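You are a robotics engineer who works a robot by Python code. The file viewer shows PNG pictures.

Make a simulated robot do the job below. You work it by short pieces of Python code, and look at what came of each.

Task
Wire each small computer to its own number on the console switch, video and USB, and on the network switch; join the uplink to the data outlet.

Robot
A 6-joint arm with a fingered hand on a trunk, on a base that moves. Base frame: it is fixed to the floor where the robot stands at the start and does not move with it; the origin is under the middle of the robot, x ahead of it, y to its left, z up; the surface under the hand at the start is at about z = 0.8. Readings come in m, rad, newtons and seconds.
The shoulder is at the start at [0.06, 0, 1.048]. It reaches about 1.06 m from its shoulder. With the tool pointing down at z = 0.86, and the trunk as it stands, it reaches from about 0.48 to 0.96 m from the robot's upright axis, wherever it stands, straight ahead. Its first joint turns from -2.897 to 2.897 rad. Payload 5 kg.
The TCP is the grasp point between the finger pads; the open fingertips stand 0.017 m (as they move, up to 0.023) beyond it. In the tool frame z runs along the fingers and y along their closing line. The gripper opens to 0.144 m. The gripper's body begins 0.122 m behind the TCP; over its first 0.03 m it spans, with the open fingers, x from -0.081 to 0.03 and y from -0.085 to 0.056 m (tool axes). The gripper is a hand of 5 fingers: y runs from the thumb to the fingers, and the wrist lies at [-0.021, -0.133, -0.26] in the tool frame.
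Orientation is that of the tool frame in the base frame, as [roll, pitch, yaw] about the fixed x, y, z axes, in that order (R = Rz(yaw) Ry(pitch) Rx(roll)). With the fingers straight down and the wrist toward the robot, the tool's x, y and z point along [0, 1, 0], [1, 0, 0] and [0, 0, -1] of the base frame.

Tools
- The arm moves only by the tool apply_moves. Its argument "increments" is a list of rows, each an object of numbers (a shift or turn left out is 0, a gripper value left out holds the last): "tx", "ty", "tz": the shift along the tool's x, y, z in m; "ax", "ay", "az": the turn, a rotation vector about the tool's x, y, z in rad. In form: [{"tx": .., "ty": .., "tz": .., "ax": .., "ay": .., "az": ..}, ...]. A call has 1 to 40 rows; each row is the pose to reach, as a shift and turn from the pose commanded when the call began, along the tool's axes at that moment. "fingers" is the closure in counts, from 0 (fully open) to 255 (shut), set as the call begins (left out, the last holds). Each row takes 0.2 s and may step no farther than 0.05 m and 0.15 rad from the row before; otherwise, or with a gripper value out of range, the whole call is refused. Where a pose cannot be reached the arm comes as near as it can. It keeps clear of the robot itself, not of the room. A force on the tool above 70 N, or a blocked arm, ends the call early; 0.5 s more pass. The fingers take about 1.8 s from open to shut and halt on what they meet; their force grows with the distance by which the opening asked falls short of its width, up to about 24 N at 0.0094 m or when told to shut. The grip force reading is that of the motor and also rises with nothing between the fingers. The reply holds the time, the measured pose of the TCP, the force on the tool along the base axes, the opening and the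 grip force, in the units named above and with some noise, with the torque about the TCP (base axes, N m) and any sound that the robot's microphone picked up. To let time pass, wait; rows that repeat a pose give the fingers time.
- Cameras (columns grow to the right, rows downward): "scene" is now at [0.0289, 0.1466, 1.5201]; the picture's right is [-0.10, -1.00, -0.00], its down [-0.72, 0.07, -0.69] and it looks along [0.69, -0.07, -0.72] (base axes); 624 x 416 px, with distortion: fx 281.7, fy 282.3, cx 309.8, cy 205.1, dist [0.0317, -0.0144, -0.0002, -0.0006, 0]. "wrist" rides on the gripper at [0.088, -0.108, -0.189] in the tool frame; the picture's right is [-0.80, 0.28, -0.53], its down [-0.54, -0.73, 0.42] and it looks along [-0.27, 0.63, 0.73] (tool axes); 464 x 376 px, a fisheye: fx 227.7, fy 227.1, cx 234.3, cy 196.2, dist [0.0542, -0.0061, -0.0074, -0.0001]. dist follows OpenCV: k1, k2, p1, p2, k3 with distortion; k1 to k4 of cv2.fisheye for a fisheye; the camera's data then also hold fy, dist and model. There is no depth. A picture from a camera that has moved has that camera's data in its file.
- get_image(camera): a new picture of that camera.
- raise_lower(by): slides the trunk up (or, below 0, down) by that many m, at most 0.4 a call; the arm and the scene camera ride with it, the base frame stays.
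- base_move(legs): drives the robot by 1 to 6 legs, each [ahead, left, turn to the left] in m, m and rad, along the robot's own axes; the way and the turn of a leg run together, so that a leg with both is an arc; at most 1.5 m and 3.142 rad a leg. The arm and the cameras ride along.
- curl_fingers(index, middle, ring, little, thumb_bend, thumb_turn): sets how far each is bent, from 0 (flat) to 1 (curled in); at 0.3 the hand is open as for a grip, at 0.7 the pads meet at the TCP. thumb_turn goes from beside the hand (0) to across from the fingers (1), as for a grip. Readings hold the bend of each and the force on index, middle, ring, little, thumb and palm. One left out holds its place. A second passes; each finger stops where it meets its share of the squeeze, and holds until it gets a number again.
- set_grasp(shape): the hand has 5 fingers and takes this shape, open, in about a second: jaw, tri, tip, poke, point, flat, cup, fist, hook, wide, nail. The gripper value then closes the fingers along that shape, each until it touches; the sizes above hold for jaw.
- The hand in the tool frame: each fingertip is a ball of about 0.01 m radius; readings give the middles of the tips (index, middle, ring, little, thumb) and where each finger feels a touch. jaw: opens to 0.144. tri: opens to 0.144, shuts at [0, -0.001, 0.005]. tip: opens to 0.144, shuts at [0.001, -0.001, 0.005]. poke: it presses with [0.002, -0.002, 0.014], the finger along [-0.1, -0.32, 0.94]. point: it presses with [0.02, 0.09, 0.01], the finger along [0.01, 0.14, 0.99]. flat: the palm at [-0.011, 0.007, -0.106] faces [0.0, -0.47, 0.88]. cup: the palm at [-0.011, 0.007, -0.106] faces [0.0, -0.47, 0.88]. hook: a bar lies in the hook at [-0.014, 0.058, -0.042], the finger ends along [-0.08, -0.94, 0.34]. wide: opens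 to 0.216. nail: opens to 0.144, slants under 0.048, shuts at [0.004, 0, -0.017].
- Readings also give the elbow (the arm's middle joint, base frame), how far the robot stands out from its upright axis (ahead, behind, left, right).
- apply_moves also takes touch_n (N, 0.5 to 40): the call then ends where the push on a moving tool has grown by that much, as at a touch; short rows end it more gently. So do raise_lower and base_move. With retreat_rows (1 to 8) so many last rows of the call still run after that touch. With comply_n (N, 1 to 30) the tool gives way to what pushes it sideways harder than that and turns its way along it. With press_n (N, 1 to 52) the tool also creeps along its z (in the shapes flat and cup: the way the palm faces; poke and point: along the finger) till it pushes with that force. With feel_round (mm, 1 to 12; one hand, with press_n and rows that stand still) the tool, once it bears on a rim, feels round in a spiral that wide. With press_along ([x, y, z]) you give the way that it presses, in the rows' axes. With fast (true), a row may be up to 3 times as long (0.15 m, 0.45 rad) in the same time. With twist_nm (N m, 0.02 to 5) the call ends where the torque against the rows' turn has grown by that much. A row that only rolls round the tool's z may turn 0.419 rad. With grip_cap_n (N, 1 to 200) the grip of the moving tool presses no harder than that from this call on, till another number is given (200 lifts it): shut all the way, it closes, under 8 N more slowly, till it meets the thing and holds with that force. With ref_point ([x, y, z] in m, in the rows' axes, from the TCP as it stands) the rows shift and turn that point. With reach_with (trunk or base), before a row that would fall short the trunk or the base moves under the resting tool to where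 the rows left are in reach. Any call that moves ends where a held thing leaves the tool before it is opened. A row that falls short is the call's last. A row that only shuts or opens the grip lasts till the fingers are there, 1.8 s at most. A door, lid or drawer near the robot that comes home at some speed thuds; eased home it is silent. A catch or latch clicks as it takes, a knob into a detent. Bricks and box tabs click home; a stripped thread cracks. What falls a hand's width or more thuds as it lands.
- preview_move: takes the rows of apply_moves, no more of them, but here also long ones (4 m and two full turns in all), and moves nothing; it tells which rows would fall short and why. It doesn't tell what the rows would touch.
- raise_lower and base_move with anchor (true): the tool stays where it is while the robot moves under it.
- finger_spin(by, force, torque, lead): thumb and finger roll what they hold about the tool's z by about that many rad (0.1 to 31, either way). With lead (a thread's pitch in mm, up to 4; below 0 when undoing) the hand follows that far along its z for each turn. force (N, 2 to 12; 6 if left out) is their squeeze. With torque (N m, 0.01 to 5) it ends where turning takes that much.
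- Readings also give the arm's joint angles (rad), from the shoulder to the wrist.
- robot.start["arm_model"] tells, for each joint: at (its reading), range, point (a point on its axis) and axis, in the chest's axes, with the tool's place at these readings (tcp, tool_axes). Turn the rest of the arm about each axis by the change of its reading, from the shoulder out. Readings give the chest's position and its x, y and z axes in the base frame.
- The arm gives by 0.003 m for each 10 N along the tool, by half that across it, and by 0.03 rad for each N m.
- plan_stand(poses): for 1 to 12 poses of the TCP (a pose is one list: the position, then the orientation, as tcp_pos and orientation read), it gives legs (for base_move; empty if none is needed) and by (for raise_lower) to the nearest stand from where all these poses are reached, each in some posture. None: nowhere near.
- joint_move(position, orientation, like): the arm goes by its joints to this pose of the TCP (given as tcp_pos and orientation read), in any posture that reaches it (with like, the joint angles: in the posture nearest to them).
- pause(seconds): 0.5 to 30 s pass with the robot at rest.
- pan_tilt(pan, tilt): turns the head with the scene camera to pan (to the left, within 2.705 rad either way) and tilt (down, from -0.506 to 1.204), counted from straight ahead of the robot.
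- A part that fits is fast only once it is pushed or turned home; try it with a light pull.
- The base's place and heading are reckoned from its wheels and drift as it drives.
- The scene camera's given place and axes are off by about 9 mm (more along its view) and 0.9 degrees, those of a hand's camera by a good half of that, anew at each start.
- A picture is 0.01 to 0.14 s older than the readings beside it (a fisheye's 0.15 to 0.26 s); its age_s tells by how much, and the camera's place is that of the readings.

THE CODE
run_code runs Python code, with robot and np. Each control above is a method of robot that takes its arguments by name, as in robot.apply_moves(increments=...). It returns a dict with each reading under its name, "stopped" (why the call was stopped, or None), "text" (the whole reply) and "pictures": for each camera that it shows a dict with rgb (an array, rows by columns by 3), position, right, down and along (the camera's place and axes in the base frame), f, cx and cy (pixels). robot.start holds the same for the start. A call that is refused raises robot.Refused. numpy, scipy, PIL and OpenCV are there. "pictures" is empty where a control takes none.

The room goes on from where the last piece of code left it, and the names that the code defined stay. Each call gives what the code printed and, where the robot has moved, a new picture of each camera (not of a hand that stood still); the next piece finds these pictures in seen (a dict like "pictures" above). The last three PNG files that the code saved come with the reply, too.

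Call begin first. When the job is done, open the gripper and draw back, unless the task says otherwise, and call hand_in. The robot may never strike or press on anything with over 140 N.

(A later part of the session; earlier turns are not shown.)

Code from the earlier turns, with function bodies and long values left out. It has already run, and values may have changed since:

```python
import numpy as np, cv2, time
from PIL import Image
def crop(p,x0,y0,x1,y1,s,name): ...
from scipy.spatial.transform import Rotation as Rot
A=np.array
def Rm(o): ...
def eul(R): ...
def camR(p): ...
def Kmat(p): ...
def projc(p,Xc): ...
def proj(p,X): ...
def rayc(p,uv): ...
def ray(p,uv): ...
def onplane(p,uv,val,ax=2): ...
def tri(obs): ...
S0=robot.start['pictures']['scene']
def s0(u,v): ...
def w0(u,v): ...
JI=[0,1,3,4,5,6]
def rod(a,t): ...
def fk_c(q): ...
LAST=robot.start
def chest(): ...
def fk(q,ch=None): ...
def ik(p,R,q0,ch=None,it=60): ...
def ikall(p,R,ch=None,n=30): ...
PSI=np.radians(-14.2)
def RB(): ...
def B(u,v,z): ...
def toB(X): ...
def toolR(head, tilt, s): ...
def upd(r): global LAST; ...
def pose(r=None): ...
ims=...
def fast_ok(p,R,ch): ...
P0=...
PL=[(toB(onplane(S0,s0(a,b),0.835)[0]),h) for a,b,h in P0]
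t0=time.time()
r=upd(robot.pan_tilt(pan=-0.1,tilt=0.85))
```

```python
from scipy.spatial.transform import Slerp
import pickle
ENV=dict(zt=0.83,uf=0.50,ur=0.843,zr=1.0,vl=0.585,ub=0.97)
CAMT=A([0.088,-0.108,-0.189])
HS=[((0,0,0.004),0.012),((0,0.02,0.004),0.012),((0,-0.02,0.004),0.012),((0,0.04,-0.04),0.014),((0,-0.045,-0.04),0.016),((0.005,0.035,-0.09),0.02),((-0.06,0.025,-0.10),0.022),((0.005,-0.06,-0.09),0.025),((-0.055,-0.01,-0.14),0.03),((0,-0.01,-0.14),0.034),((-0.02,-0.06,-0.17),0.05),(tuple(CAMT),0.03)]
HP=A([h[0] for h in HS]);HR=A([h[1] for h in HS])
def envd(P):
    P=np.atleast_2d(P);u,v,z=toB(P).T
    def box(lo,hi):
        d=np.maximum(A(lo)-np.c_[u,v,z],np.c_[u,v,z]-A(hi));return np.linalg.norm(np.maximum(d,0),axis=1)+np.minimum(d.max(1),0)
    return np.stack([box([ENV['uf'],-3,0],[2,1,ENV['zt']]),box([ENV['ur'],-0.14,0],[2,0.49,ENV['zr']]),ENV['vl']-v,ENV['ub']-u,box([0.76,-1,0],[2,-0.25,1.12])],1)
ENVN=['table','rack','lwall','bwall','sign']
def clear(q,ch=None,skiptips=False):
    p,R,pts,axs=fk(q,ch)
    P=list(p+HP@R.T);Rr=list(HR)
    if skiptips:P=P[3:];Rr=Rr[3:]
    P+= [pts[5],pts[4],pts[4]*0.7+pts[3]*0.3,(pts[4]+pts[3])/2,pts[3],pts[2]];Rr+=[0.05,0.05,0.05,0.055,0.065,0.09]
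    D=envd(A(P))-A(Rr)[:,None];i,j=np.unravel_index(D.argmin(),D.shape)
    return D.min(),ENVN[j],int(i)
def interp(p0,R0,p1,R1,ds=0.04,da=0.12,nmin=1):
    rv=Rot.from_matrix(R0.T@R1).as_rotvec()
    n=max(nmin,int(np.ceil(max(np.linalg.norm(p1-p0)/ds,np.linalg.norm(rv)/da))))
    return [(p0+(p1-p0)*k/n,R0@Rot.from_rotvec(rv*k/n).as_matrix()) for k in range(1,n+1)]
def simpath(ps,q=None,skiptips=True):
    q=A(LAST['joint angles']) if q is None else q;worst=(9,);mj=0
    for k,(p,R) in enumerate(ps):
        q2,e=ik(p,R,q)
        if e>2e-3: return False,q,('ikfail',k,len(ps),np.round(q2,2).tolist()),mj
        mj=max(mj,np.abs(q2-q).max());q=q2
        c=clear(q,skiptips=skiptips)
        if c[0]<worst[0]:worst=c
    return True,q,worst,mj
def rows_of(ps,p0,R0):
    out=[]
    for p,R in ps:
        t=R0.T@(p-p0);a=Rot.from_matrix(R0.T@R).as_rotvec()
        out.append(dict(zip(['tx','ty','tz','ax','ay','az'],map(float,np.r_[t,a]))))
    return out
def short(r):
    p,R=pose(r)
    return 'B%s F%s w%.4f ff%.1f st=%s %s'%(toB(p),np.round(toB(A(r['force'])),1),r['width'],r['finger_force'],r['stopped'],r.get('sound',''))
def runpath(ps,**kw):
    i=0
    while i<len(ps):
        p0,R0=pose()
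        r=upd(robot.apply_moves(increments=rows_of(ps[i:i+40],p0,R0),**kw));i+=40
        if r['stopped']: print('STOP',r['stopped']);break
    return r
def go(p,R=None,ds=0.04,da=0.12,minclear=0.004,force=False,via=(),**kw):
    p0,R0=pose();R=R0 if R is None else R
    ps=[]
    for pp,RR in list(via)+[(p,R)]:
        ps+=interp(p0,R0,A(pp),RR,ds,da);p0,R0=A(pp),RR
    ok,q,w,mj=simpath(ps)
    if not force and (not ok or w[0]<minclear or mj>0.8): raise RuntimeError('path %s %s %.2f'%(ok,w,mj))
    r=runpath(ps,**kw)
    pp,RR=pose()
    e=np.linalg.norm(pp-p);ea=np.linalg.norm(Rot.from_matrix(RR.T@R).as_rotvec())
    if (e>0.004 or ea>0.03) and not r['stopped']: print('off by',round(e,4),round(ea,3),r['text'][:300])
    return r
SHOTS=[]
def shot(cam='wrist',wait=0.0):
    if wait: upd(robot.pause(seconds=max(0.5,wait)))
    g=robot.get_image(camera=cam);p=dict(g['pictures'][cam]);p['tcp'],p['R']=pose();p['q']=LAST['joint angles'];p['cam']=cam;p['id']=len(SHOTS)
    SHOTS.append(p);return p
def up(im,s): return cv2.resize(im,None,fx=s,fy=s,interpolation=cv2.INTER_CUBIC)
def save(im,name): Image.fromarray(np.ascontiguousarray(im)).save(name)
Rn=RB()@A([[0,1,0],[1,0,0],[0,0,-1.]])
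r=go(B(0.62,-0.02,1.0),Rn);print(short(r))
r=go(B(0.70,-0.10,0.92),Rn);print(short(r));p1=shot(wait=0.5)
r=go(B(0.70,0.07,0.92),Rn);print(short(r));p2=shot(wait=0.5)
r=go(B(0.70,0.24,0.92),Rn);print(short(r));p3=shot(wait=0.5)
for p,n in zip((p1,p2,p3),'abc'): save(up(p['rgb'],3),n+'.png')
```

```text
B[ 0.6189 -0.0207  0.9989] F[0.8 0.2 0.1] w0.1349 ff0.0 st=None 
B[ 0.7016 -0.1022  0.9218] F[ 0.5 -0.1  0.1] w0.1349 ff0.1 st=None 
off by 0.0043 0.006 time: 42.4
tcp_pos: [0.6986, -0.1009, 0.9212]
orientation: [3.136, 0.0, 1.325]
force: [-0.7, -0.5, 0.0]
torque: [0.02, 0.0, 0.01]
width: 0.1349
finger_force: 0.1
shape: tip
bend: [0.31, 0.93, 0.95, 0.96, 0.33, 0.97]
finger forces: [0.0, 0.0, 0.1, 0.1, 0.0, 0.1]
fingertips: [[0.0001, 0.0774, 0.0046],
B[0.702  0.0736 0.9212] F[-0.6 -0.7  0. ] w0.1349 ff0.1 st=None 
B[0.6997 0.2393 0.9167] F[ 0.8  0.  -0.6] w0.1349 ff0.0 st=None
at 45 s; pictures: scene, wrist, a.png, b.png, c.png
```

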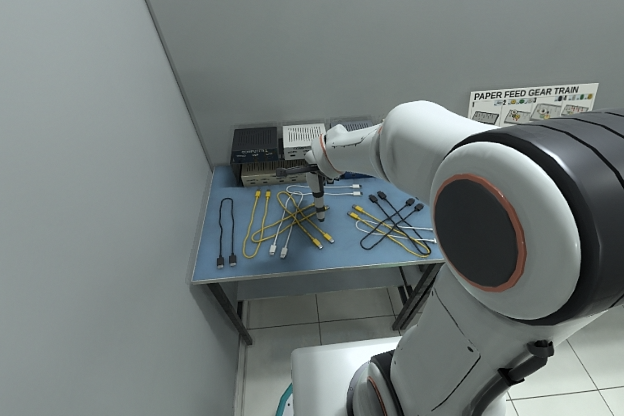

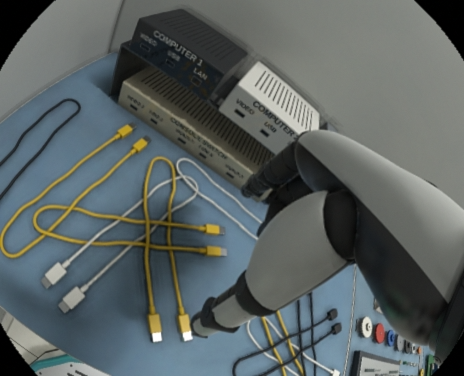

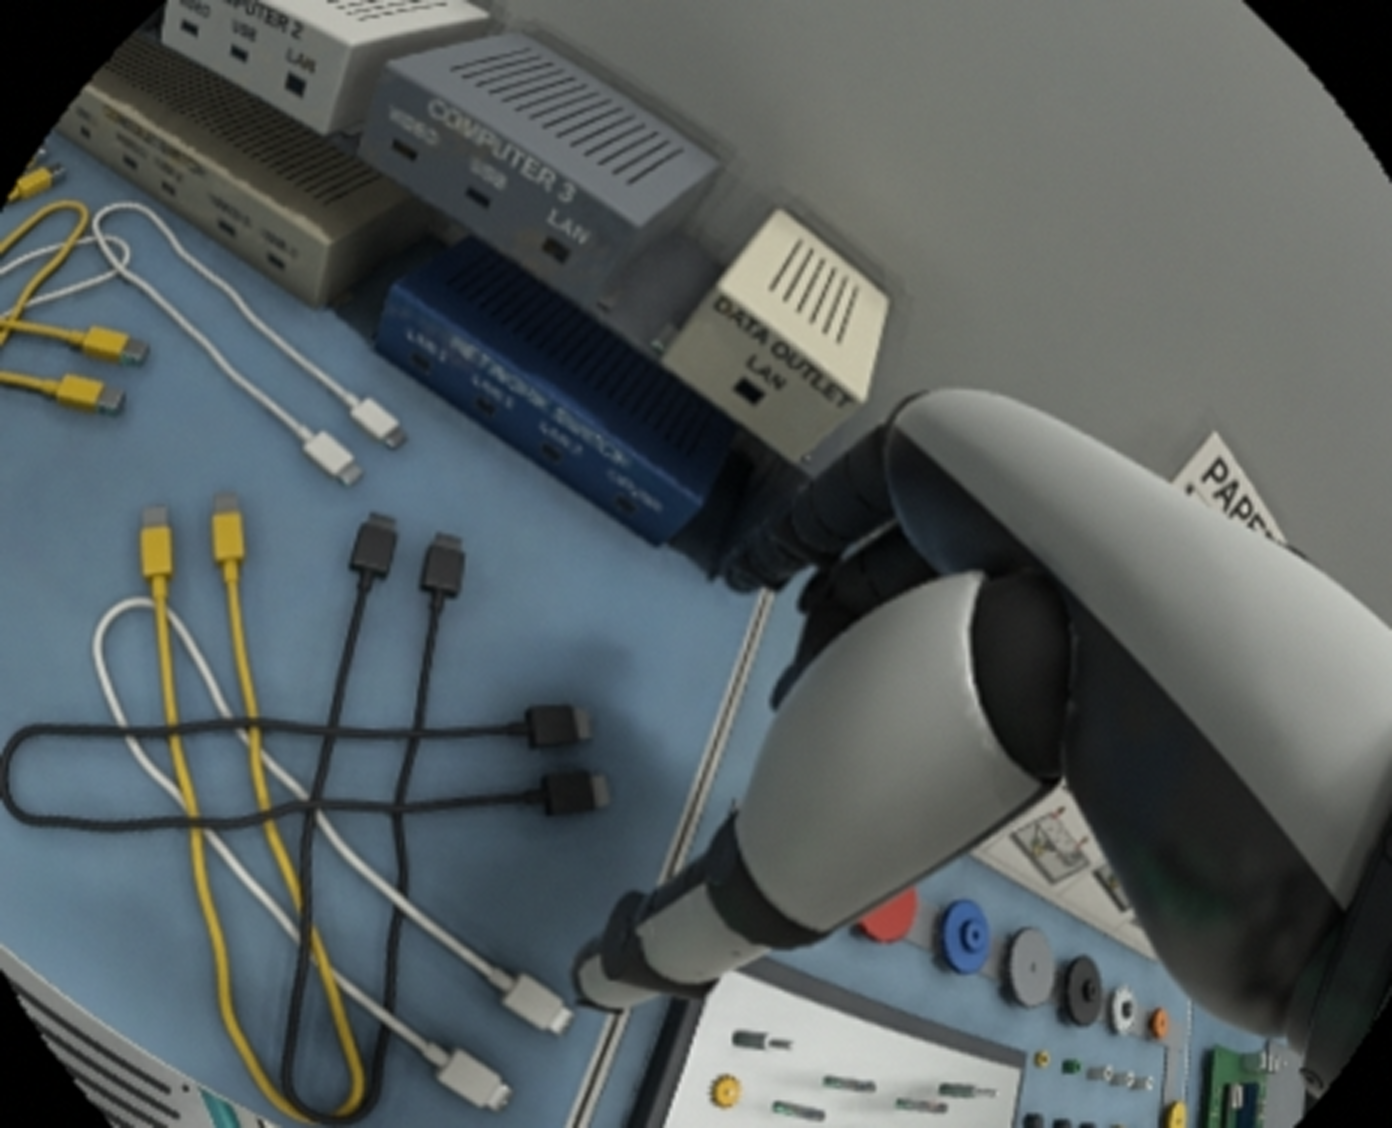

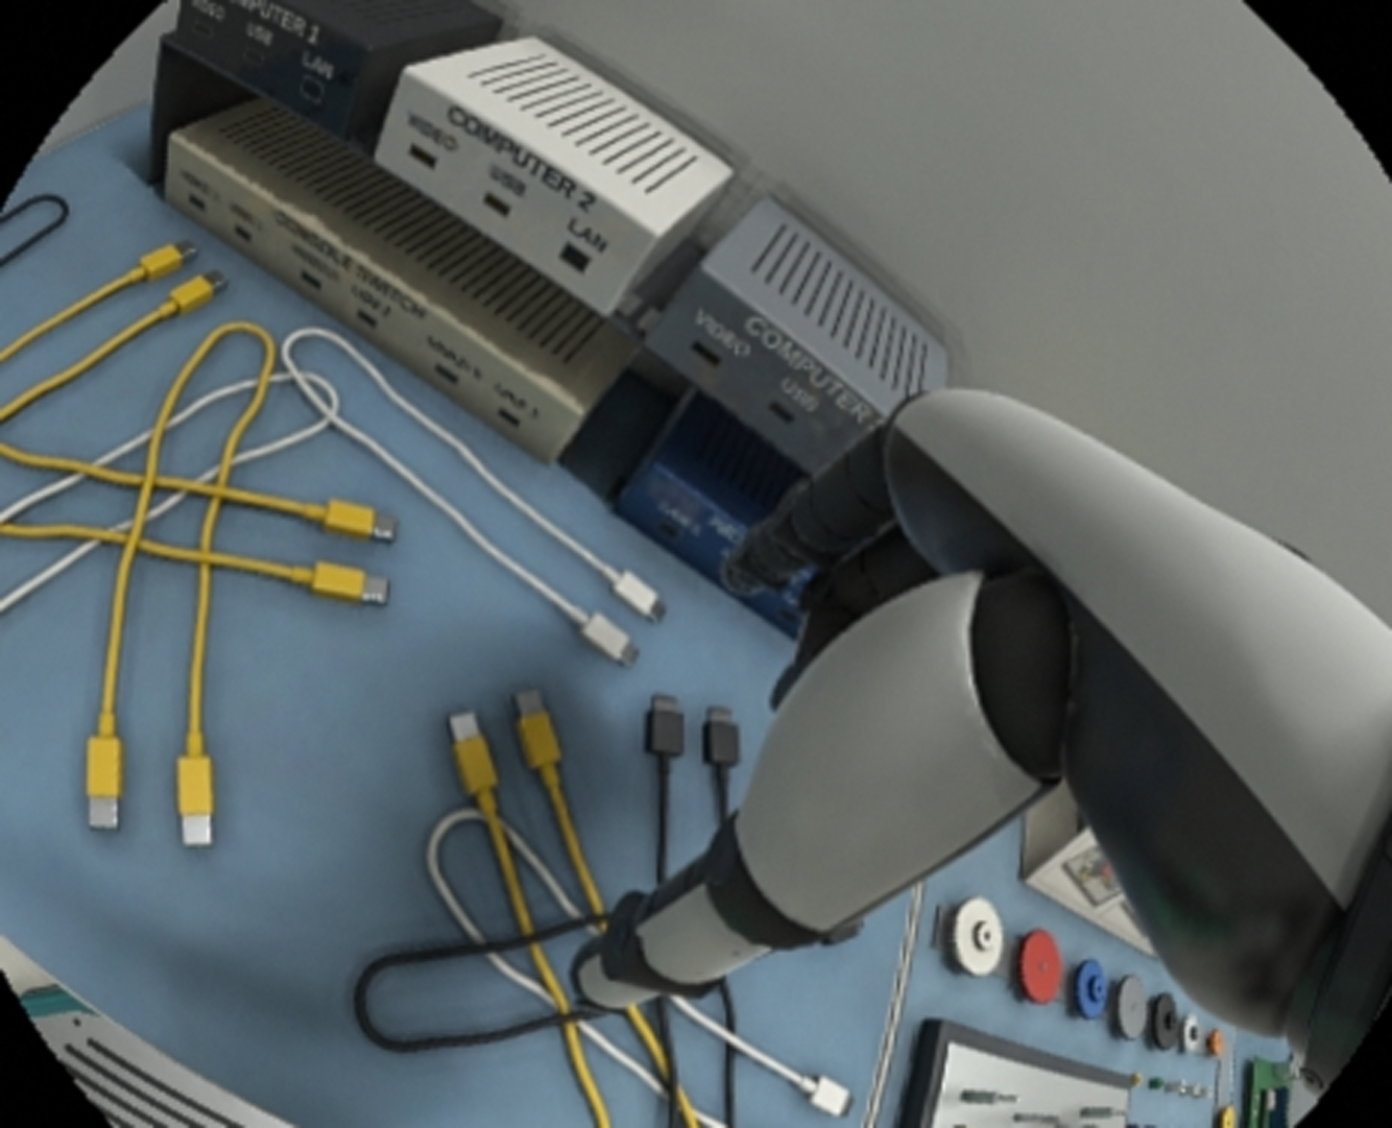

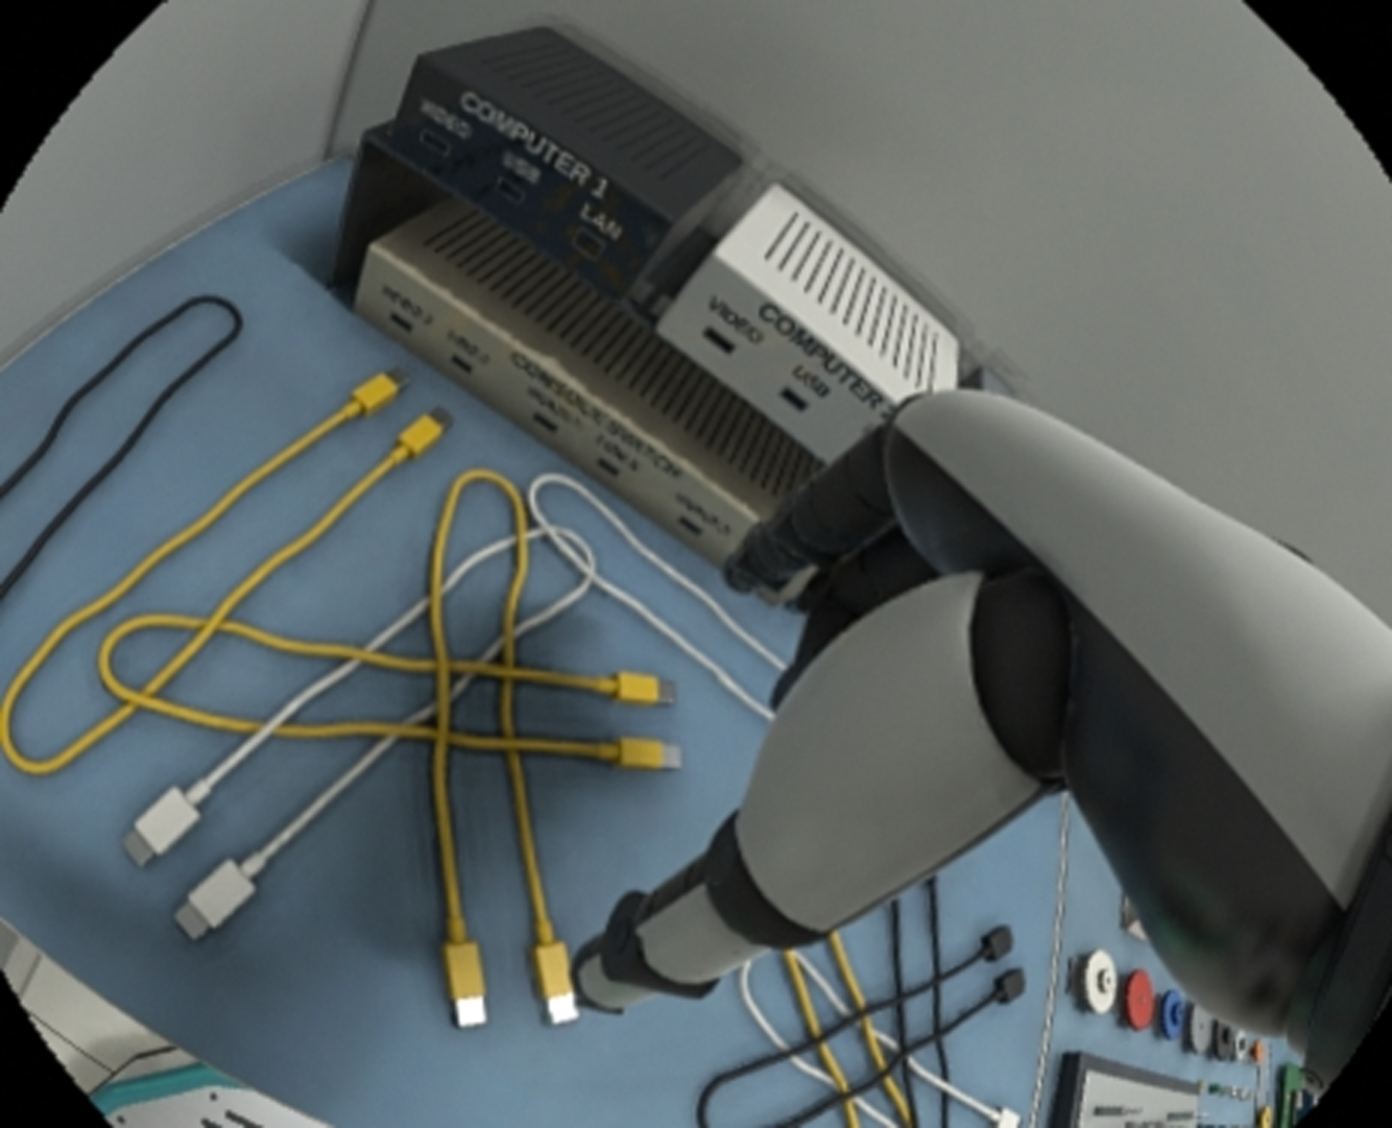

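```python
def camT(p): return p['R'].T@(p['position']-p['tcp']), p['R'].T@camR(p)
for p in SHOTS: print(camT(p)[0],Rot.from_matrix(camT(p)[1]).as_rotvec())
def Rb(ax,deg): return rod(RB()@A(ax,float),np.radians(deg))
Rf=Rb([0,1,0],-42)@Rn
r=go(B(0.72,0.28,0.92),Rn,fingers=235)
FS=[]
for v in (0.30,0.17,0.04,-0.09,-0.17):
    r=go(B(0.78 if v>-0.15 else 0.76,v,0.895),Rf);print(short(r),r['joint angles']);FS.append(shot(wait=0.5))
def rectif(p,u0,v0,v1,z0,z1,res=0.0004):
    vs=np.arange(v0,v1,-res);zs=np.arange(z1,z0,-res);V,Z=np.meshgrid(vs,zs)
    X=np.c_[np.full(V.size,u0),V.ravel(),Z.ravel()]@RB().T
    uv=proj(p,X).astype(np.float32).reshape(*V.shape,2)
    return cv2.remap(p['rgb'],uv[...,0],uv[...,1],cv2.INTER_CUBIC)
ims=[rectif(p,0.843,0.52,-0.16,0.81,1.01,0.0005) for p in FS]
save(np.vstack(ims[:3]),'a.png');save(np.vstack(ims[3:]),'b.png')
```

```text
[ 0.0896 -0.1076 -0.188 ] [-0.6126  0.8008  2.4815]
[ 0.0865 -0.1079 -0.1902] [-0.6094  0.7998  2.4823]
[ 0.0881 -0.1078 -0.19  ] [-0.6118  0.8009  2.4822]
Traceback (most recent call last):
  File "code8", line 9, in <module>
    r=go(B(0.78 if v>-0.15 else 0.76,v,0.895),Rf);print(short(r),r['joint angles']);FS.append(shot(wait=0.5))
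  File "code7", line 56, in go
    if not force and (not ok or w[0]<minclear or mj>0.8): raise RuntimeError('path %s %s %.2f'%(ok,w,mj))
                                                          ^^^^^^^^^^^^^^^^^^^^^^^^^^^^^^^^^^^^^^^^^^^^^^^
RuntimeError: path False ('ikfail', 5, 7, [-0.34, 0.26, 0.0, 2.42, -2.86, 0.99, 2.68]) 0.80
at 48 s; pictures: scene, wrist
```

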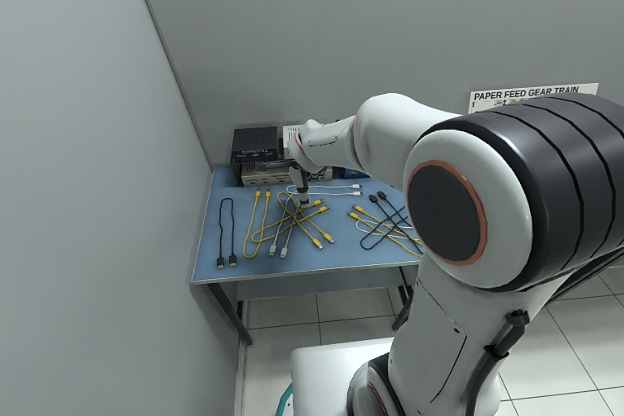

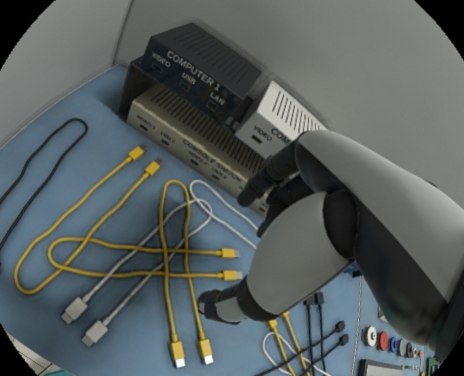

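```python
def jpath(q0,q1,ds=0.035,da=0.11):
    qs=[q0+(q1-q0)*t for t in np.linspace(0,1,200)];out=[];pl,Rl=fk(q0)[:2];prev=None
    for q in qs[1:]:
        p,R=fk(q)[:2]
        if prev is not None and (np.linalg.norm(p-pl)>ds or np.linalg.norm(Rot.from_matrix(Rl.T@R).as_rotvec())>da or np.abs(q-(out[-1][2] if out else q0)).max()>0.15):
            out.append(prev);pl,Rl=prev[:2]
        prev=(p,R,q)
    out.append(prev);return out
def jclear(q0,q1,n=25):
    return min(clear(q0+(q1-q0)*t) for t in np.linspace(0,1,n))
print(LAST['joint angles'])
for name,R in [('nat30',Rb([0,1,0],-30)@Rn),('nat42',Rf),('nat42y+20',Rb([0,0,1],20)@Rf),('s-1 60',toolR(0,60,-1)),('s-1 45',toolR(0,45,-1)),('s+1 45',toolR(0,45,1)),('s+1 30',toolR(0,30,1))]:
    for v in (0.38,0.17,-0.06):
        print(name,v,[(np.round(q[JI],2).tolist(),round(float(clear(q)[0]),3)) for q in ikall(B(0.78,v,0.89),R,n=20)])
```

```text
[-0.244, 0.073, 0.0, 2.149, -0.588, 0.372, 0.576]
nat30 0.38 [([-0.52, 0.31, 2.25, 0.98, -0.82, -0.21], 0.032), ([-0.52, 0.31, 2.25, -2.58, 0.82, 2.51], 0.032)]
nat30 0.17 [([0.03, 0.21, 2.41, 0.14, -0.75, 0.23], 0.032)]
nat30 -0.06 [([0.6, 0.36, 2.18, 2.0, 0.84, -2.85], 0.032), ([0.6, 0.36, 2.18, -0.7, -0.84, 0.73], 0.032)]
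nat42 0.38 [([-0.55, 0.42, 2.31, 0.97, -1.22, 0.09], 0.032), ([-0.55, 0.42, 2.31, -2.84, 1.22, 2.56], 0.032)]
nat42 0.17 [([0.04, 0.33, 2.48, 0.29, -1.23, 0.36], 0.032), ([0.04, 0.33, 2.48, 2.75, 1.23, 2.82], 0.032)]
nat42 -0.06 [([0.64, 0.46, 2.23, -0.42, -1.22, 0.64], 0.032)]
nat42y+20 0.38 [([-0.3, 0.39, 2.36, 0.25, -1.17, 0.34], 0.032), ([-0.3, 0.39, 2.36, 2.76, 1.17, 2.85], 0.032)]
nat42y+20 0.17 [([0.29, 0.39, 2.36, -0.38, -1.27, 0.61], 0.032)]
nat42y+20 -0.06 [([0.76, 0.59, 1.98, 1.47, 1.38, -2.98], 0.032), ([0.76, 0.59, 1.98, -0.89, -1.38, 0.94], 0.032)]
s-1 60 0.38 [([-0.22, 0.32, 2.29, -0.51, -0.83, -0.64], 0.046), ([-0.22, 0.32, 2.29, 2.19, 0.83, 2.07], 0.046)]
s-1 60 0.17 [([0.31, 0.34, 2.25, -1.03, -1.11, -0.35], 0.046), ([0.31, 0.34, 2.25, 1.51, 1.11, 2.19], 0.046)]
s-1 60 -0.06 [([0.74, 0.57, 1.86, -1.37, -1.42, -0.06], 0.046), ([0.74, 0.57, 1.86, 0.96, 1.42, 2.27], 0.046)]
s-1 45 0.38 [([-0.2, 0.29, 2.14, -1.13, -0.61, -0.02], 0.045), ([-0.2, 0.29, 2.14, 1.7, 0.61, 2.81], 0.045)]
s-1 45 0.17 [([0.28, 0.31, 2.11, 1.19, 0.98, 2.77], 0.045), ([0.28, 0.31, 2.11, -1.43, -0.98, 0.14], 0.045)]
s-1 45 -0.06 [([0.69, 0.56, 1.73, 0.74, 1.36, 2.7], 0.045), ([0.69, 0.56, 1.73, -1.63, -1.36, 0.33], 0.045)]
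s+1 45 0.38 [([-0.73, 0.55, 1.83, -1.52, 1.33, 2.93], 0.022), ([-0.73, 0.55, 1.83, 2.37, -1.33, 0.54], 0.022)]
s+1 45 0.17 [([-0.35, 0.33, 2.19, 1.92, -1.0, 0.52], 0.045)]
s+1 45 -0.06 [([0.21, 0.3, 2.24, 1.26, -0.64, 0.54], 0.045), ([0.21, 0.3, 2.24, -2.21, 0.64, -2.93], 0.045)]
s+1 30 0.38 [([-0.67, 0.56, 1.67, -1.29, 1.4, 2.49], 0.022), ([-0.67, 0.56, 1.67, 2.65, -1.4, 0.15], 0.022)]
s+1 30 0.17 [([-0.31, 0.33, 2.03, -1.39, 1.04, 2.57], 0.045), ([-0.31, 0.33, 2.03, 2.31, -1.04, -0.02], 0.045)]
s+1 30 -0.06 [([0.19, 0.31, 2.07, -1.52, 0.64, 2.53], 0.045), ([0.19, 0.31, 2.07, 1.95, -0.64, -0.29], 0.045)]
at 48 s; pictures: none, as the robot has not moved
```

```python
def jmove(q,minclear=0.03):
    q0=A(LAST['joint angles']);c=jclear(q0,q)
    if c[0]<minclear: raise RuntimeError('jclear %s'%(c,))
    p,R=fk(q)[:2]
    r=upd(robot.joint_move(position=p.tolist(),orientation=eul(R).tolist(),like=[float(x) for x in q]))
    print('jmove',short(r),r['joint angles']);return r
r=go(B(0.68,0.22,1.02),Rn,fingers=235)
Rf2=Rb([0,0,1],15)@Rf
q,e=ik(B(0.72,0.25,1.02),Rf2,[0,0.3,0,2.3,0,-1.2,0.4]);print(q,e)
jmove(q)
FS=[]
for v,R in [(0.36,Rf2),(0.25,Rf2),(0.13,Rf),(0.0,Rf),(-0.12,Rf)]:
    r=go(B(0.79,v,0.895),R);print(short(r),r['joint angles']);FS.append(shot(wait=0.5))
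def rectif(p,u0,v0,v1,z0,z1,res=0.0004):
    vs=np.arange(v0,v1,-res);zs=np.arange(z1,z0,-res);V,Z=np.meshgrid(vs,zs)
    X=np.c_[np.full(V.size,u0),V.ravel(),Z.ravel()]@RB().T
    uv=proj(p,X).astype(np.float32).reshape(*V.shape,2)
    return cv2.remap(p['rgb'],uv[...,0],uv[...,1],cv2.INTER_CUBIC)
ims=[rectif(p,0.843,0.52,-0.16,0.81,1.01,0.0005) for p in FS]
save(np.vstack(ims[:3]),'a.png');save(np.vstack(ims[3:]),'b.png')
```

```text
[ 0.0073 -0.1819  0.      2.5656 -0.2256 -0.7964  0.4986] 0.017610612768839157
jmove B[0.7303 0.2502 1.0341] F[-0.3  0.2  0.2] w0.0110 ff0.0 st=None  [0.01, -0.183, 0.0, 2.56, -0.243, -0.785, 0.508]
B[0.7916 0.3606 0.8947] F[-0.1  0.5  0.1] w0.0110 ff0.0 st=None  [-0.305, 0.382, 0.0, 2.354, 0.358, -1.143, 0.29]
B[0.7878 0.2488 0.8952] F[-0.2  1.  -0.2] w0.0110 ff0.0 st=None  [0.009, 0.353, 0.0, 2.414, 0.012, -1.203, 0.45]
B[0.791  0.1278 0.8936] F[-0.1  0.1 -0.1] w0.0110 ff0.1 st=None  [0.164, 0.344, 0.0, 2.435, 0.127, -1.201, 0.41]
B[ 0.7897 -0.0001  0.8951] F[-0.8 -0.3 -0.1] w0.0110 ff0.1 st=None  [0.499, 0.405, 0.0, 2.311, -0.269, -1.19, 0.571]
B[ 0.7896 -0.1181  0.8958] F[-0.5 -1.3  0.3] w0.0110 ff0.0 st=None  [0.728, 0.515, 0.0, 2.108, -0.545, -1.199, 0.719]
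at 63 s; pictures: scene, wrist, a.png, b.png
```

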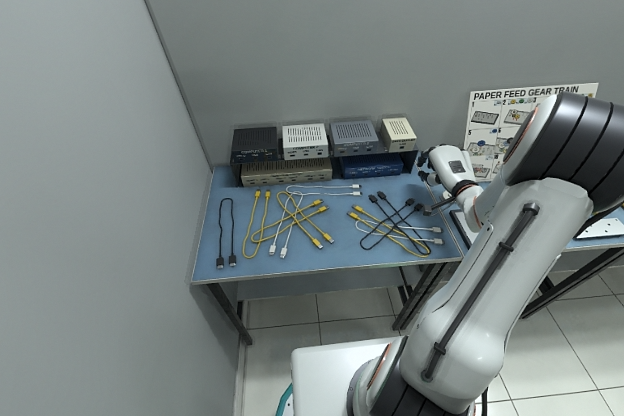

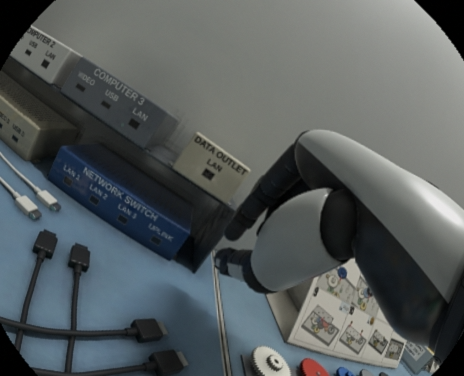

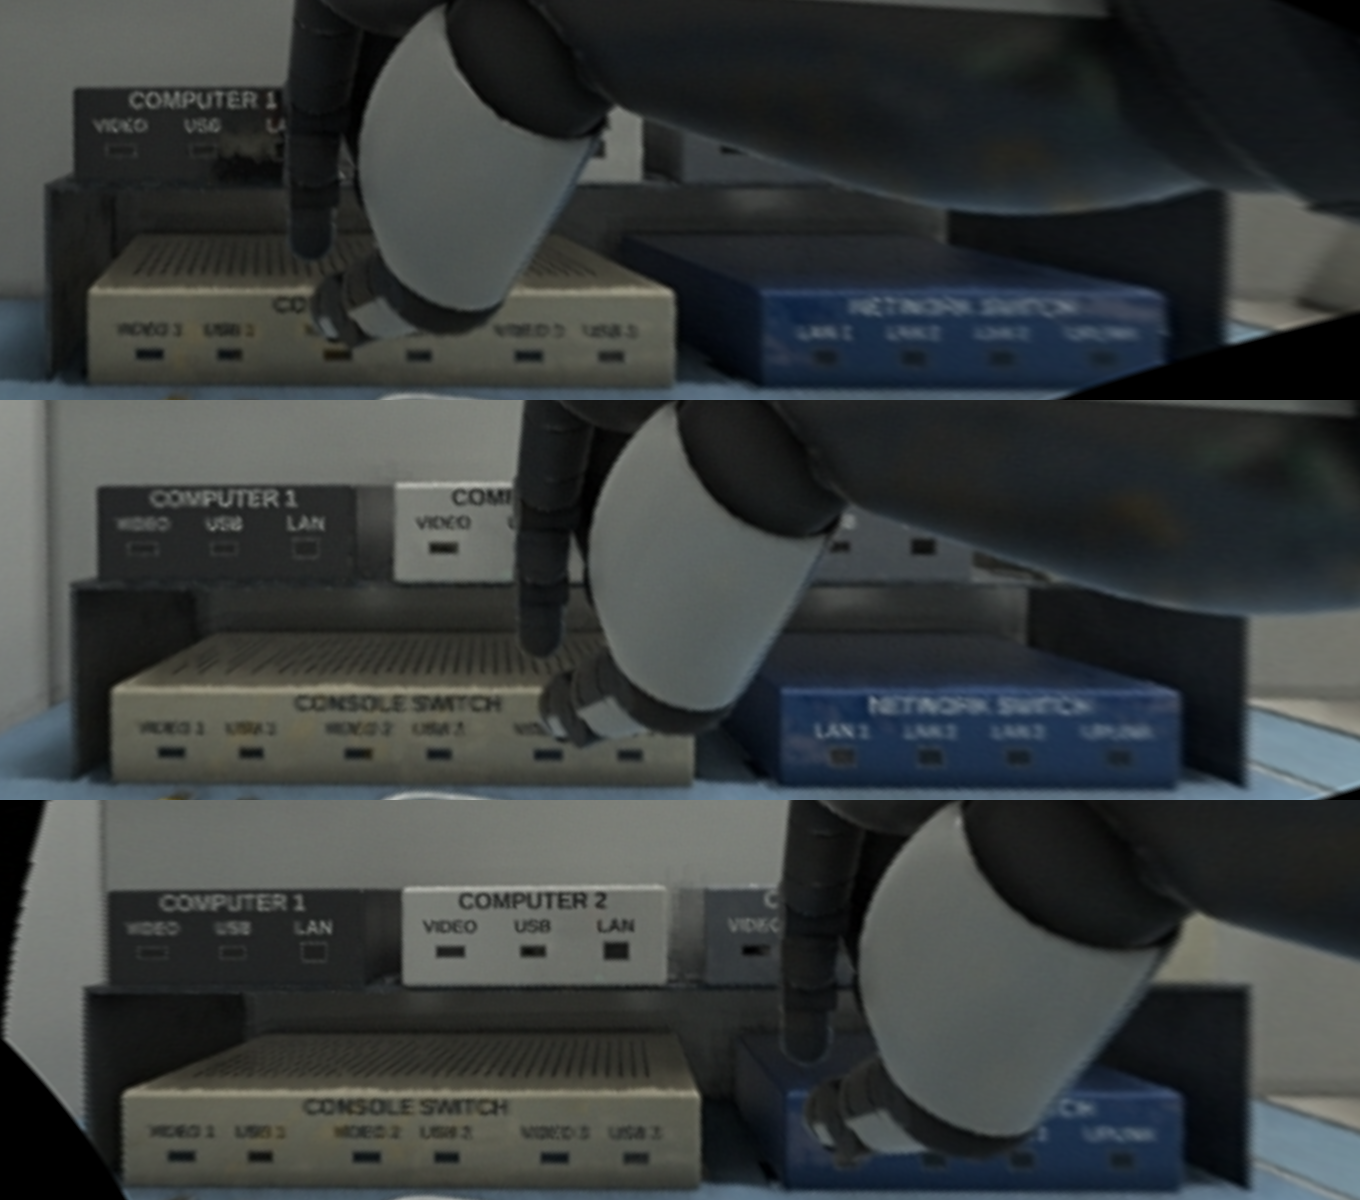

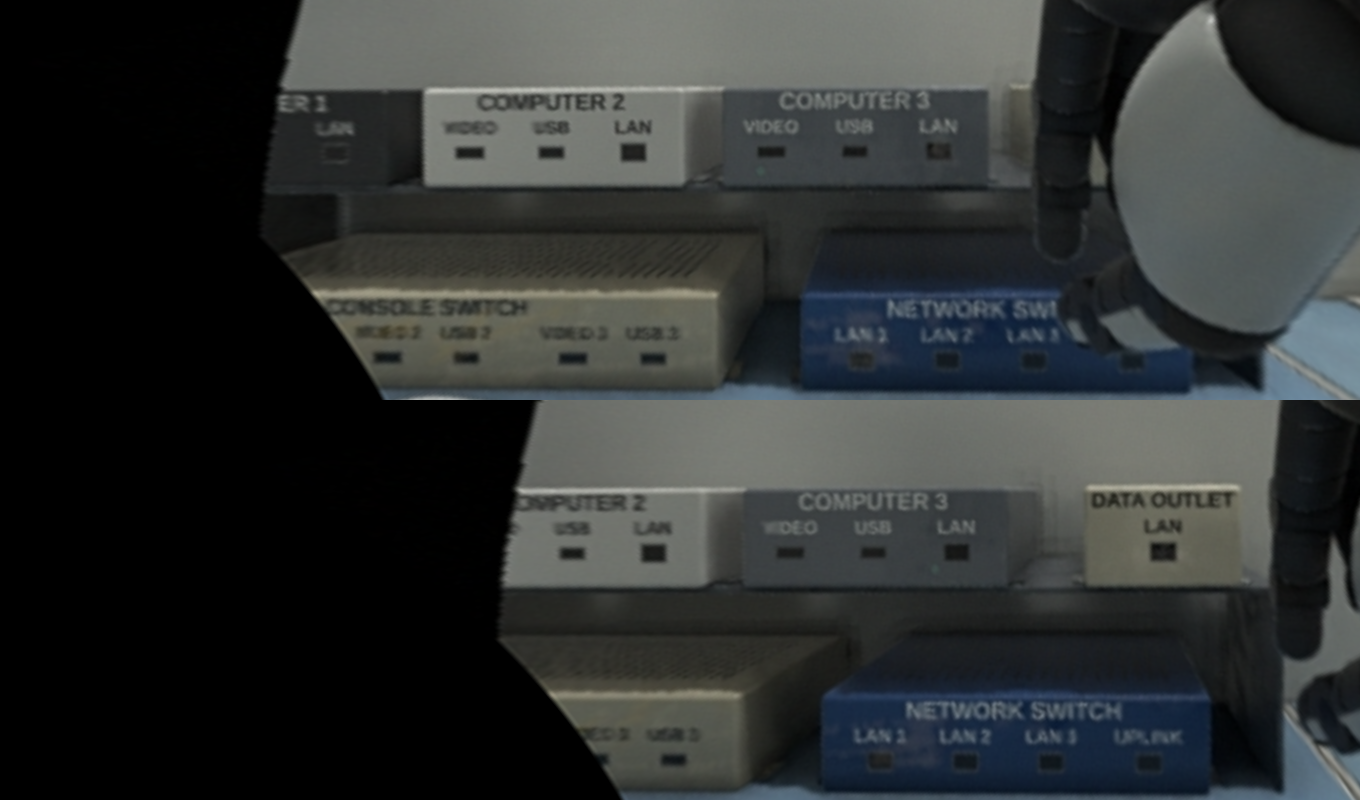

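```python
def r2pix(p,x,y): return proj(p,B(0.843,0.52-x*0.0005,1.01-y*0.0005))[0]
clicks={'P1V':[(0,121,151),(1,142,148),(2,153,152)],'P1U':[(0,203,151),(1,224,148),(2,232,152)],'P1L':[(1,306,148),(2,314,152),(3,336,153)],
'P2V':[(1,444,148),(2,450,151),(3,470,152)],'P2U':[(2,533,151),(3,551,152),(4,572,153)],'P2L':[(2,616,150),(3,633,152),(4,653,153)],
'P3V':[(2,756,150),(3,771,152),(4,790,152)],'P3U':[(3,855,151),(4,873,152)],'P3L':[(1,923,147),(3,938,151),(4,957,152)],
'K1V':[(0,149,354),(1,172,352),(2,181,356)],'K1U':[(0,229,354),(1,251,353),(2,260,356)],'K2V':[(1,357,354),(2,366,357),(3,388,357)],'K2U':[(0,419,355),(1,438,354),(2,446,357),(3,466,357)],
'K3V':[(0,528,356),(1,547,355),(2,554,358),(3,572,358)],'K3U':[(0,610,357),(1,629,355),(2,636,358),(3,653,358),(4,673,360)],
'N1':[(0,825,357),(1,843,357),(3,861,359),(4,880,361)],'N2':[(0,913,358),(1,929,357),(3,946,360),(4,965,361)],'N3':[(0,1000,358),(1,1017,358),(3,1034,360),(4,1051,362)],'NU':[(0,1103,358),(1,1119,358),(2,1121,360),(4,1149,363)]}
PORT={}
for n,c in clicks.items():
    X,e=tri([(FS[i],r2pix(FS[i],x,y)) for i,x,y in c]);PORT[n]=X;print(n,toB(X),np.round(e,1))
for p in SHOTS:
    pf,Rf_=fk(p['q'])[:2]
    print(camT(p)[0],Rot.from_matrix(camT(p)[1]).as_rotvec(),'| fk',Rf_.T@(p['position']-pf),Rot.from_matrix(Rf_.T@camR(p)).as_rotvec())
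```

```text
P1V [0.8692 0.4658 0.9321] [0.2 0.9 0.8]
P1U [0.8671 0.4204 0.9323] [0.3 1.2 0.9]
P1L [0.8647 0.3744 0.9321] [1.3 0.7 0.9]
P2V [0.8621 0.2999 0.9328] [1.1 0.8 0.8]
P2U [0.8653 0.2571 0.9315] [0.5 0.6 0.4]
P2L [0.8641 0.212  0.9318] [0.8 0.6 0.6]
P3V [0.8623 0.137  0.9322] [0.7 0.9 0.5]
P3U [0.8643 0.0927 0.9319] [0.2 0.2]
P3L [0.8586 0.0469 0.9333] [1.2 1.6 1.3]
K1V [0.8698 0.4504 0.8201] [0.3 1.  1. ]
K1U [0.8689 0.4064 0.8203] [0.4 0.8 0.9]
K2V [0.8658 0.347  0.8207] [0.9 0.6 0.6]
K2U [0.8649 0.3034 0.8214] [0.5 0.9 0.6 0.7]
K3V [0.8633 0.245  0.8216] [0.6 1.  0.6 0.7]
K3U [0.8637 0.2008 0.8209] [0.5 1.3 0.3 0.8 1.1]
N1 [0.8604 0.0881 0.8221] [0.6 0.9 1.2 1.3]
N2 [0.8596 0.0427 0.8223] [0.4 0.9 1.4 1.2]
N3 [ 0.8592 -0.0034  0.8222] [0.5 0.8 0.9 1.2]
NU [ 0.8578 -0.0558  0.8228] [0.5 0.7 0.4 1.3]
[ 0.0896 -0.1076 -0.188 ] [-0.6126  0.8008  2.4815] | fk [ 0.0876 -0.1073 -0.1891] [-0.6105  0.7992  2.4823]
[ 0.0865 -0.1079 -0.1902] [-0.6094  0.7998  2.4823] | fk [ 0.0872 -0.108  -0.1903] [-0.6092  0.7995  2.4812]
[ 0.0881 -0.1078 -0.19  ] [-0.6118  0.8009  2.4822] | fk [ 0.0889 -0.1085 -0.1903] [-0.6102  0.7997  2.4817]
[ 0.0879 -0.1074 -0.188 ] [-0.614   0.8014  2.4825] | fk [ 0.0876 -0.1082 -0.1878] [-0.6141  0.7996  2.4814]
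[ 0.0857 -0.1068 -0.1892] [-0.6135  0.8018  2.4825] | fk [ 0.0855 -0.107  -0.1893] [-0.6147  0.8016  2.4829]
[ 0.0881 -0.1089 -0.1897] [-0.614   0.8019  2.4824] | fk [ 0.0869 -0.1082 -0.1895] [-0.6145  0.8026  2.4819]
[ 0.0884 -0.1072 -0.1887] [-0.6096  0.8014  2.4832] | fk [ 0.0877 -0.1074 -0.1883] [-0.6112  0.7999  2.4839]
[ 0.0884 -0.1082 -0.1895] [-0.6133  0.8024  2.4841] | fk [ 0.0867 -0.108  -0.1884] [-0.6121  0.7993  2.4853]
at 63 s; pictures: none, as the robot has not moved
```

```python
ENV.update(zt=0.803,ur=0.858,zr=0.97,vl=0.60,ub=1.0)
FS=list(SHOTS)
r=go(B(0.74,0.0,0.97),Rf,fingers=235)
views=[(0.76,0.05,0.90,toolR(0,50,-1)),(0.76,0.22,0.90,toolR(0,50,-1)),(0.76,0.40,0.90,toolR(0,50,-1)),(0.74,0.22,0.95,Rf),(0.78,0.12,0.93,toolR(-45,40,1)),(0.79,0.12,0.93,toolR(0,40,1)),(0.79,0.28,0.93,toolR(0,40,1)),(0.79,0.30,0.85,toolR(0,40,1)),(0.79,0.15,0.85,toolR(0,40,1)),(0.79,-0.02,0.85,toolR(0,40,1)),(0.79,-0.06,0.93,toolR(0,40,1))]
q=A(LAST['joint angles']);p0,R0=pose()
for u,v,z,R in views:
    ok,q,w,mj=simpath(interp(p0,R0,B(u,v,z),R),q);p0,R0=B(u,v,z),R;print(ok,np.round(q,2),w,round(mj,2))
```

```text
True [ 0.55  0.36  0.    2.06 -1.46 -1.21  0.08] (np.float64(0.10397087834436261), 'rack', 0) 0.07
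True [ 0.18  0.22  0.    2.26 -1.22 -0.92 -0.07] (np.float64(0.10671149892690059), 'table', 1) 0.08
True [-0.27  0.24  0.    2.24 -0.84 -0.61 -0.3 ] (np.float64(0.1067103807925779), 'table', 1) 0.09
False [-0.13  0.11  0.    2.56  0.21 -1.07  0.08] ('ikfail', 11, 14, [-0.13, 0.09, 0.0, 2.57, 0.29, -1.07, 0.12]) 0.13
False [-0.13  0.11  0.    2.56  0.21 -1.07  0.08] ('ikfail', 0, 19, [-0.19, 0.09, 0.0, 2.57, 0.64, -1.12, 0.22]) 0
True [-0.22  0.23  0.    2.14  2.04 -0.93  0.16] (np.float64(0.05261577074675951), 'rack', 1) 2.54
True [-0.54  0.37  0.    1.95  2.34 -1.21  0.28] (np.float64(0.07771594733009747), 'rack', 1) 0.09
True [-0.58  0.54  0.    1.93  2.25 -1.17  0.44] (np.float64(0.061641990297648844), 'table', 1) 0.06
True [-0.28  0.42  0.    2.13  1.91 -0.94  0.43] (np.float64(0.06164383230182548), 'table', 1) 0.09
True [ 0.11  0.39  0.    2.18  1.47 -0.69  0.41] (np.float64(0.061643347676276786), 'table', 1) 0.09
True [ 0.2   0.23  0.    2.14  1.67 -0.59  0.03] (np.float64(0.07771185428405904), 'rack', 1) 0.14
at 65 s; pictures: scene, wrist
```

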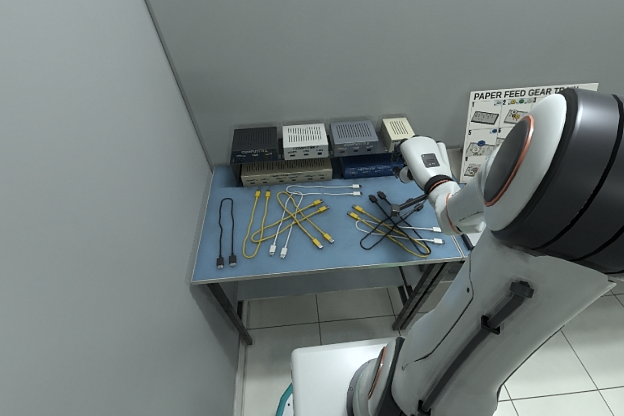

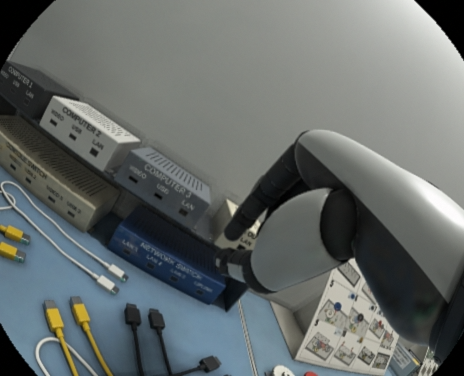

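```python
def jgo(q1,minclear=0.01,**kw):
    q0=A(LAST['joint angles']);c=jclear(q0,q1)
    if c[0]<minclear: raise RuntimeError('jclear %s'%(c,))
    ps=[(p,R) for p,R,q in jpath(q0,q1)]
    return runpath(ps,**kw)
def bestq(p,R,sign=-1):
    q0=A(LAST['joint angles']);s=[q for q in ikall(p,R,n=25) if q[5]*sign>0 and q[3]>0.2 and abs(q[0])<1.6]
    return min(s,key=lambda q:np.abs(q-q0).sum()) if s else None
def goto(p,R,**kw):
    try: return go(p,R,**kw)
    except RuntimeError as ex:
        q=bestq(p,R,np.sign(LAST['joint angles'][5]))
        if q is None: raise
        print('joint path',np.round(q,2));r=jgo(q)
        return go(p,R,**kw)
shot(wait=0.5)
views=[(0.78,0.05,0.87,toolR(0,50,-1)),(0.78,0.22,0.87,toolR(0,50,-1)),(0.78,0.40,0.87,toolR(0,50,-1)),(0.79,0.22,0.90,Rf),(0.79,0.12,0.91,toolR(-45,40,1)),(0.80,0.12,0.93,toolR(0,40,1)),(0.80,0.30,0.93,toolR(0,40,1)),(0.80,0.30,0.85,toolR(0,40,1)),(0.80,0.15,0.85,toolR(0,40,1)),(0.80,-0.02,0.85,toolR(0,40,1)),(0.80,-0.06,0.93,toolR(0,40,1))]
n0=len(SHOTS)
for u,v,z,R in views:
    r=goto(B(u,v,z),R);print(short(r),r['joint angles']);shot(wait=0.5)
def grid(ims,nc):
    ims=list(ims)
    while len(ims)%nc: ims.append(np.zeros_like(ims[0]))
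    return np.vstack([np.hstack(ims[i:i+nc]) for i in range(0,len(ims),nc)])
save(grid([p['rgb'] for p in SHOTS[n0:]],3),'a.png')
```

```text
B[0.7819 0.048  0.8699] F[ 0.6  0.6 -0.6] w0.0110 ff0.1 st=None  [0.536, 0.459, 0.0, 2.002, -1.426, -1.189, 0.024]
B[0.7809 0.2214 0.8676] F[ 0.2  0.6 -0.4] w0.0110 ff0.0 st=None  [0.168, 0.335, 0.0, 2.206, -1.157, -0.908, -0.159]
B[0.7782 0.3996 0.8699] F[ 0.2 -0.8  0.2] w0.0110 ff0.1 st=None  [-0.257, 0.339, 0.0, 2.19, -0.777, -0.644, -0.367]
B[0.7902 0.2196 0.9014] F[ 0.6 -0.   0. ] w0.0110 ff0.0 st=None  [-0.108, 0.311, 0.0, 2.447, 0.431, -1.166, 0.283]
B[0.79   0.119  0.9088] F[-0.2  0.1  0.3] w0.0110 ff0.1 st=None  [-0.314, 0.644, 0.0, 1.559, 2.848, -1.744, 0.639]
B[0.7991 0.1204 0.9308] F[ 0.7 -0.1  1. ] w0.0110 ff0.0 st=None  [-0.215, 0.246, 0.0, 2.114, 2.046, -0.929, 0.147]
B[0.8008 0.303  0.9288] F[ 0.2  0.3 -0.1] w0.0110 ff0.1 st=None  [-0.571, 0.415, 0.0, 1.873, 2.379, -1.255, 0.278]
B[0.7994 0.2985 0.8497] F[0.1 0.3 0.3] w0.0110 ff0.2 st=None  [-0.564, 0.55, 0.0, 1.906, 2.248, -1.161, 0.426]
B[0.8006 0.1495 0.8522] F[-0.2  0.4 -0.4] w0.0110 ff0.0 st=None  [-0.274, 0.429, 0.0, 2.103, 1.923, -0.935, 0.393]
B[ 0.7976 -0.0202  0.8505] F[ 0.1 -0.2 -0.2] w0.0110 ff0.0 st=None  [0.106, 0.403, 0.0, 2.154, 1.494, -0.691, 0.382]
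B[ 0.8014 -0.0612  0.9292] F[ 0.1  0.4 -0.5] w0.0110 ff0.2 st=None  [0.199, 0.251, 0.0, 2.112, 1.679, -0.585, 0.019]
at 93 s; pictures: scene, wrist, a.png
```

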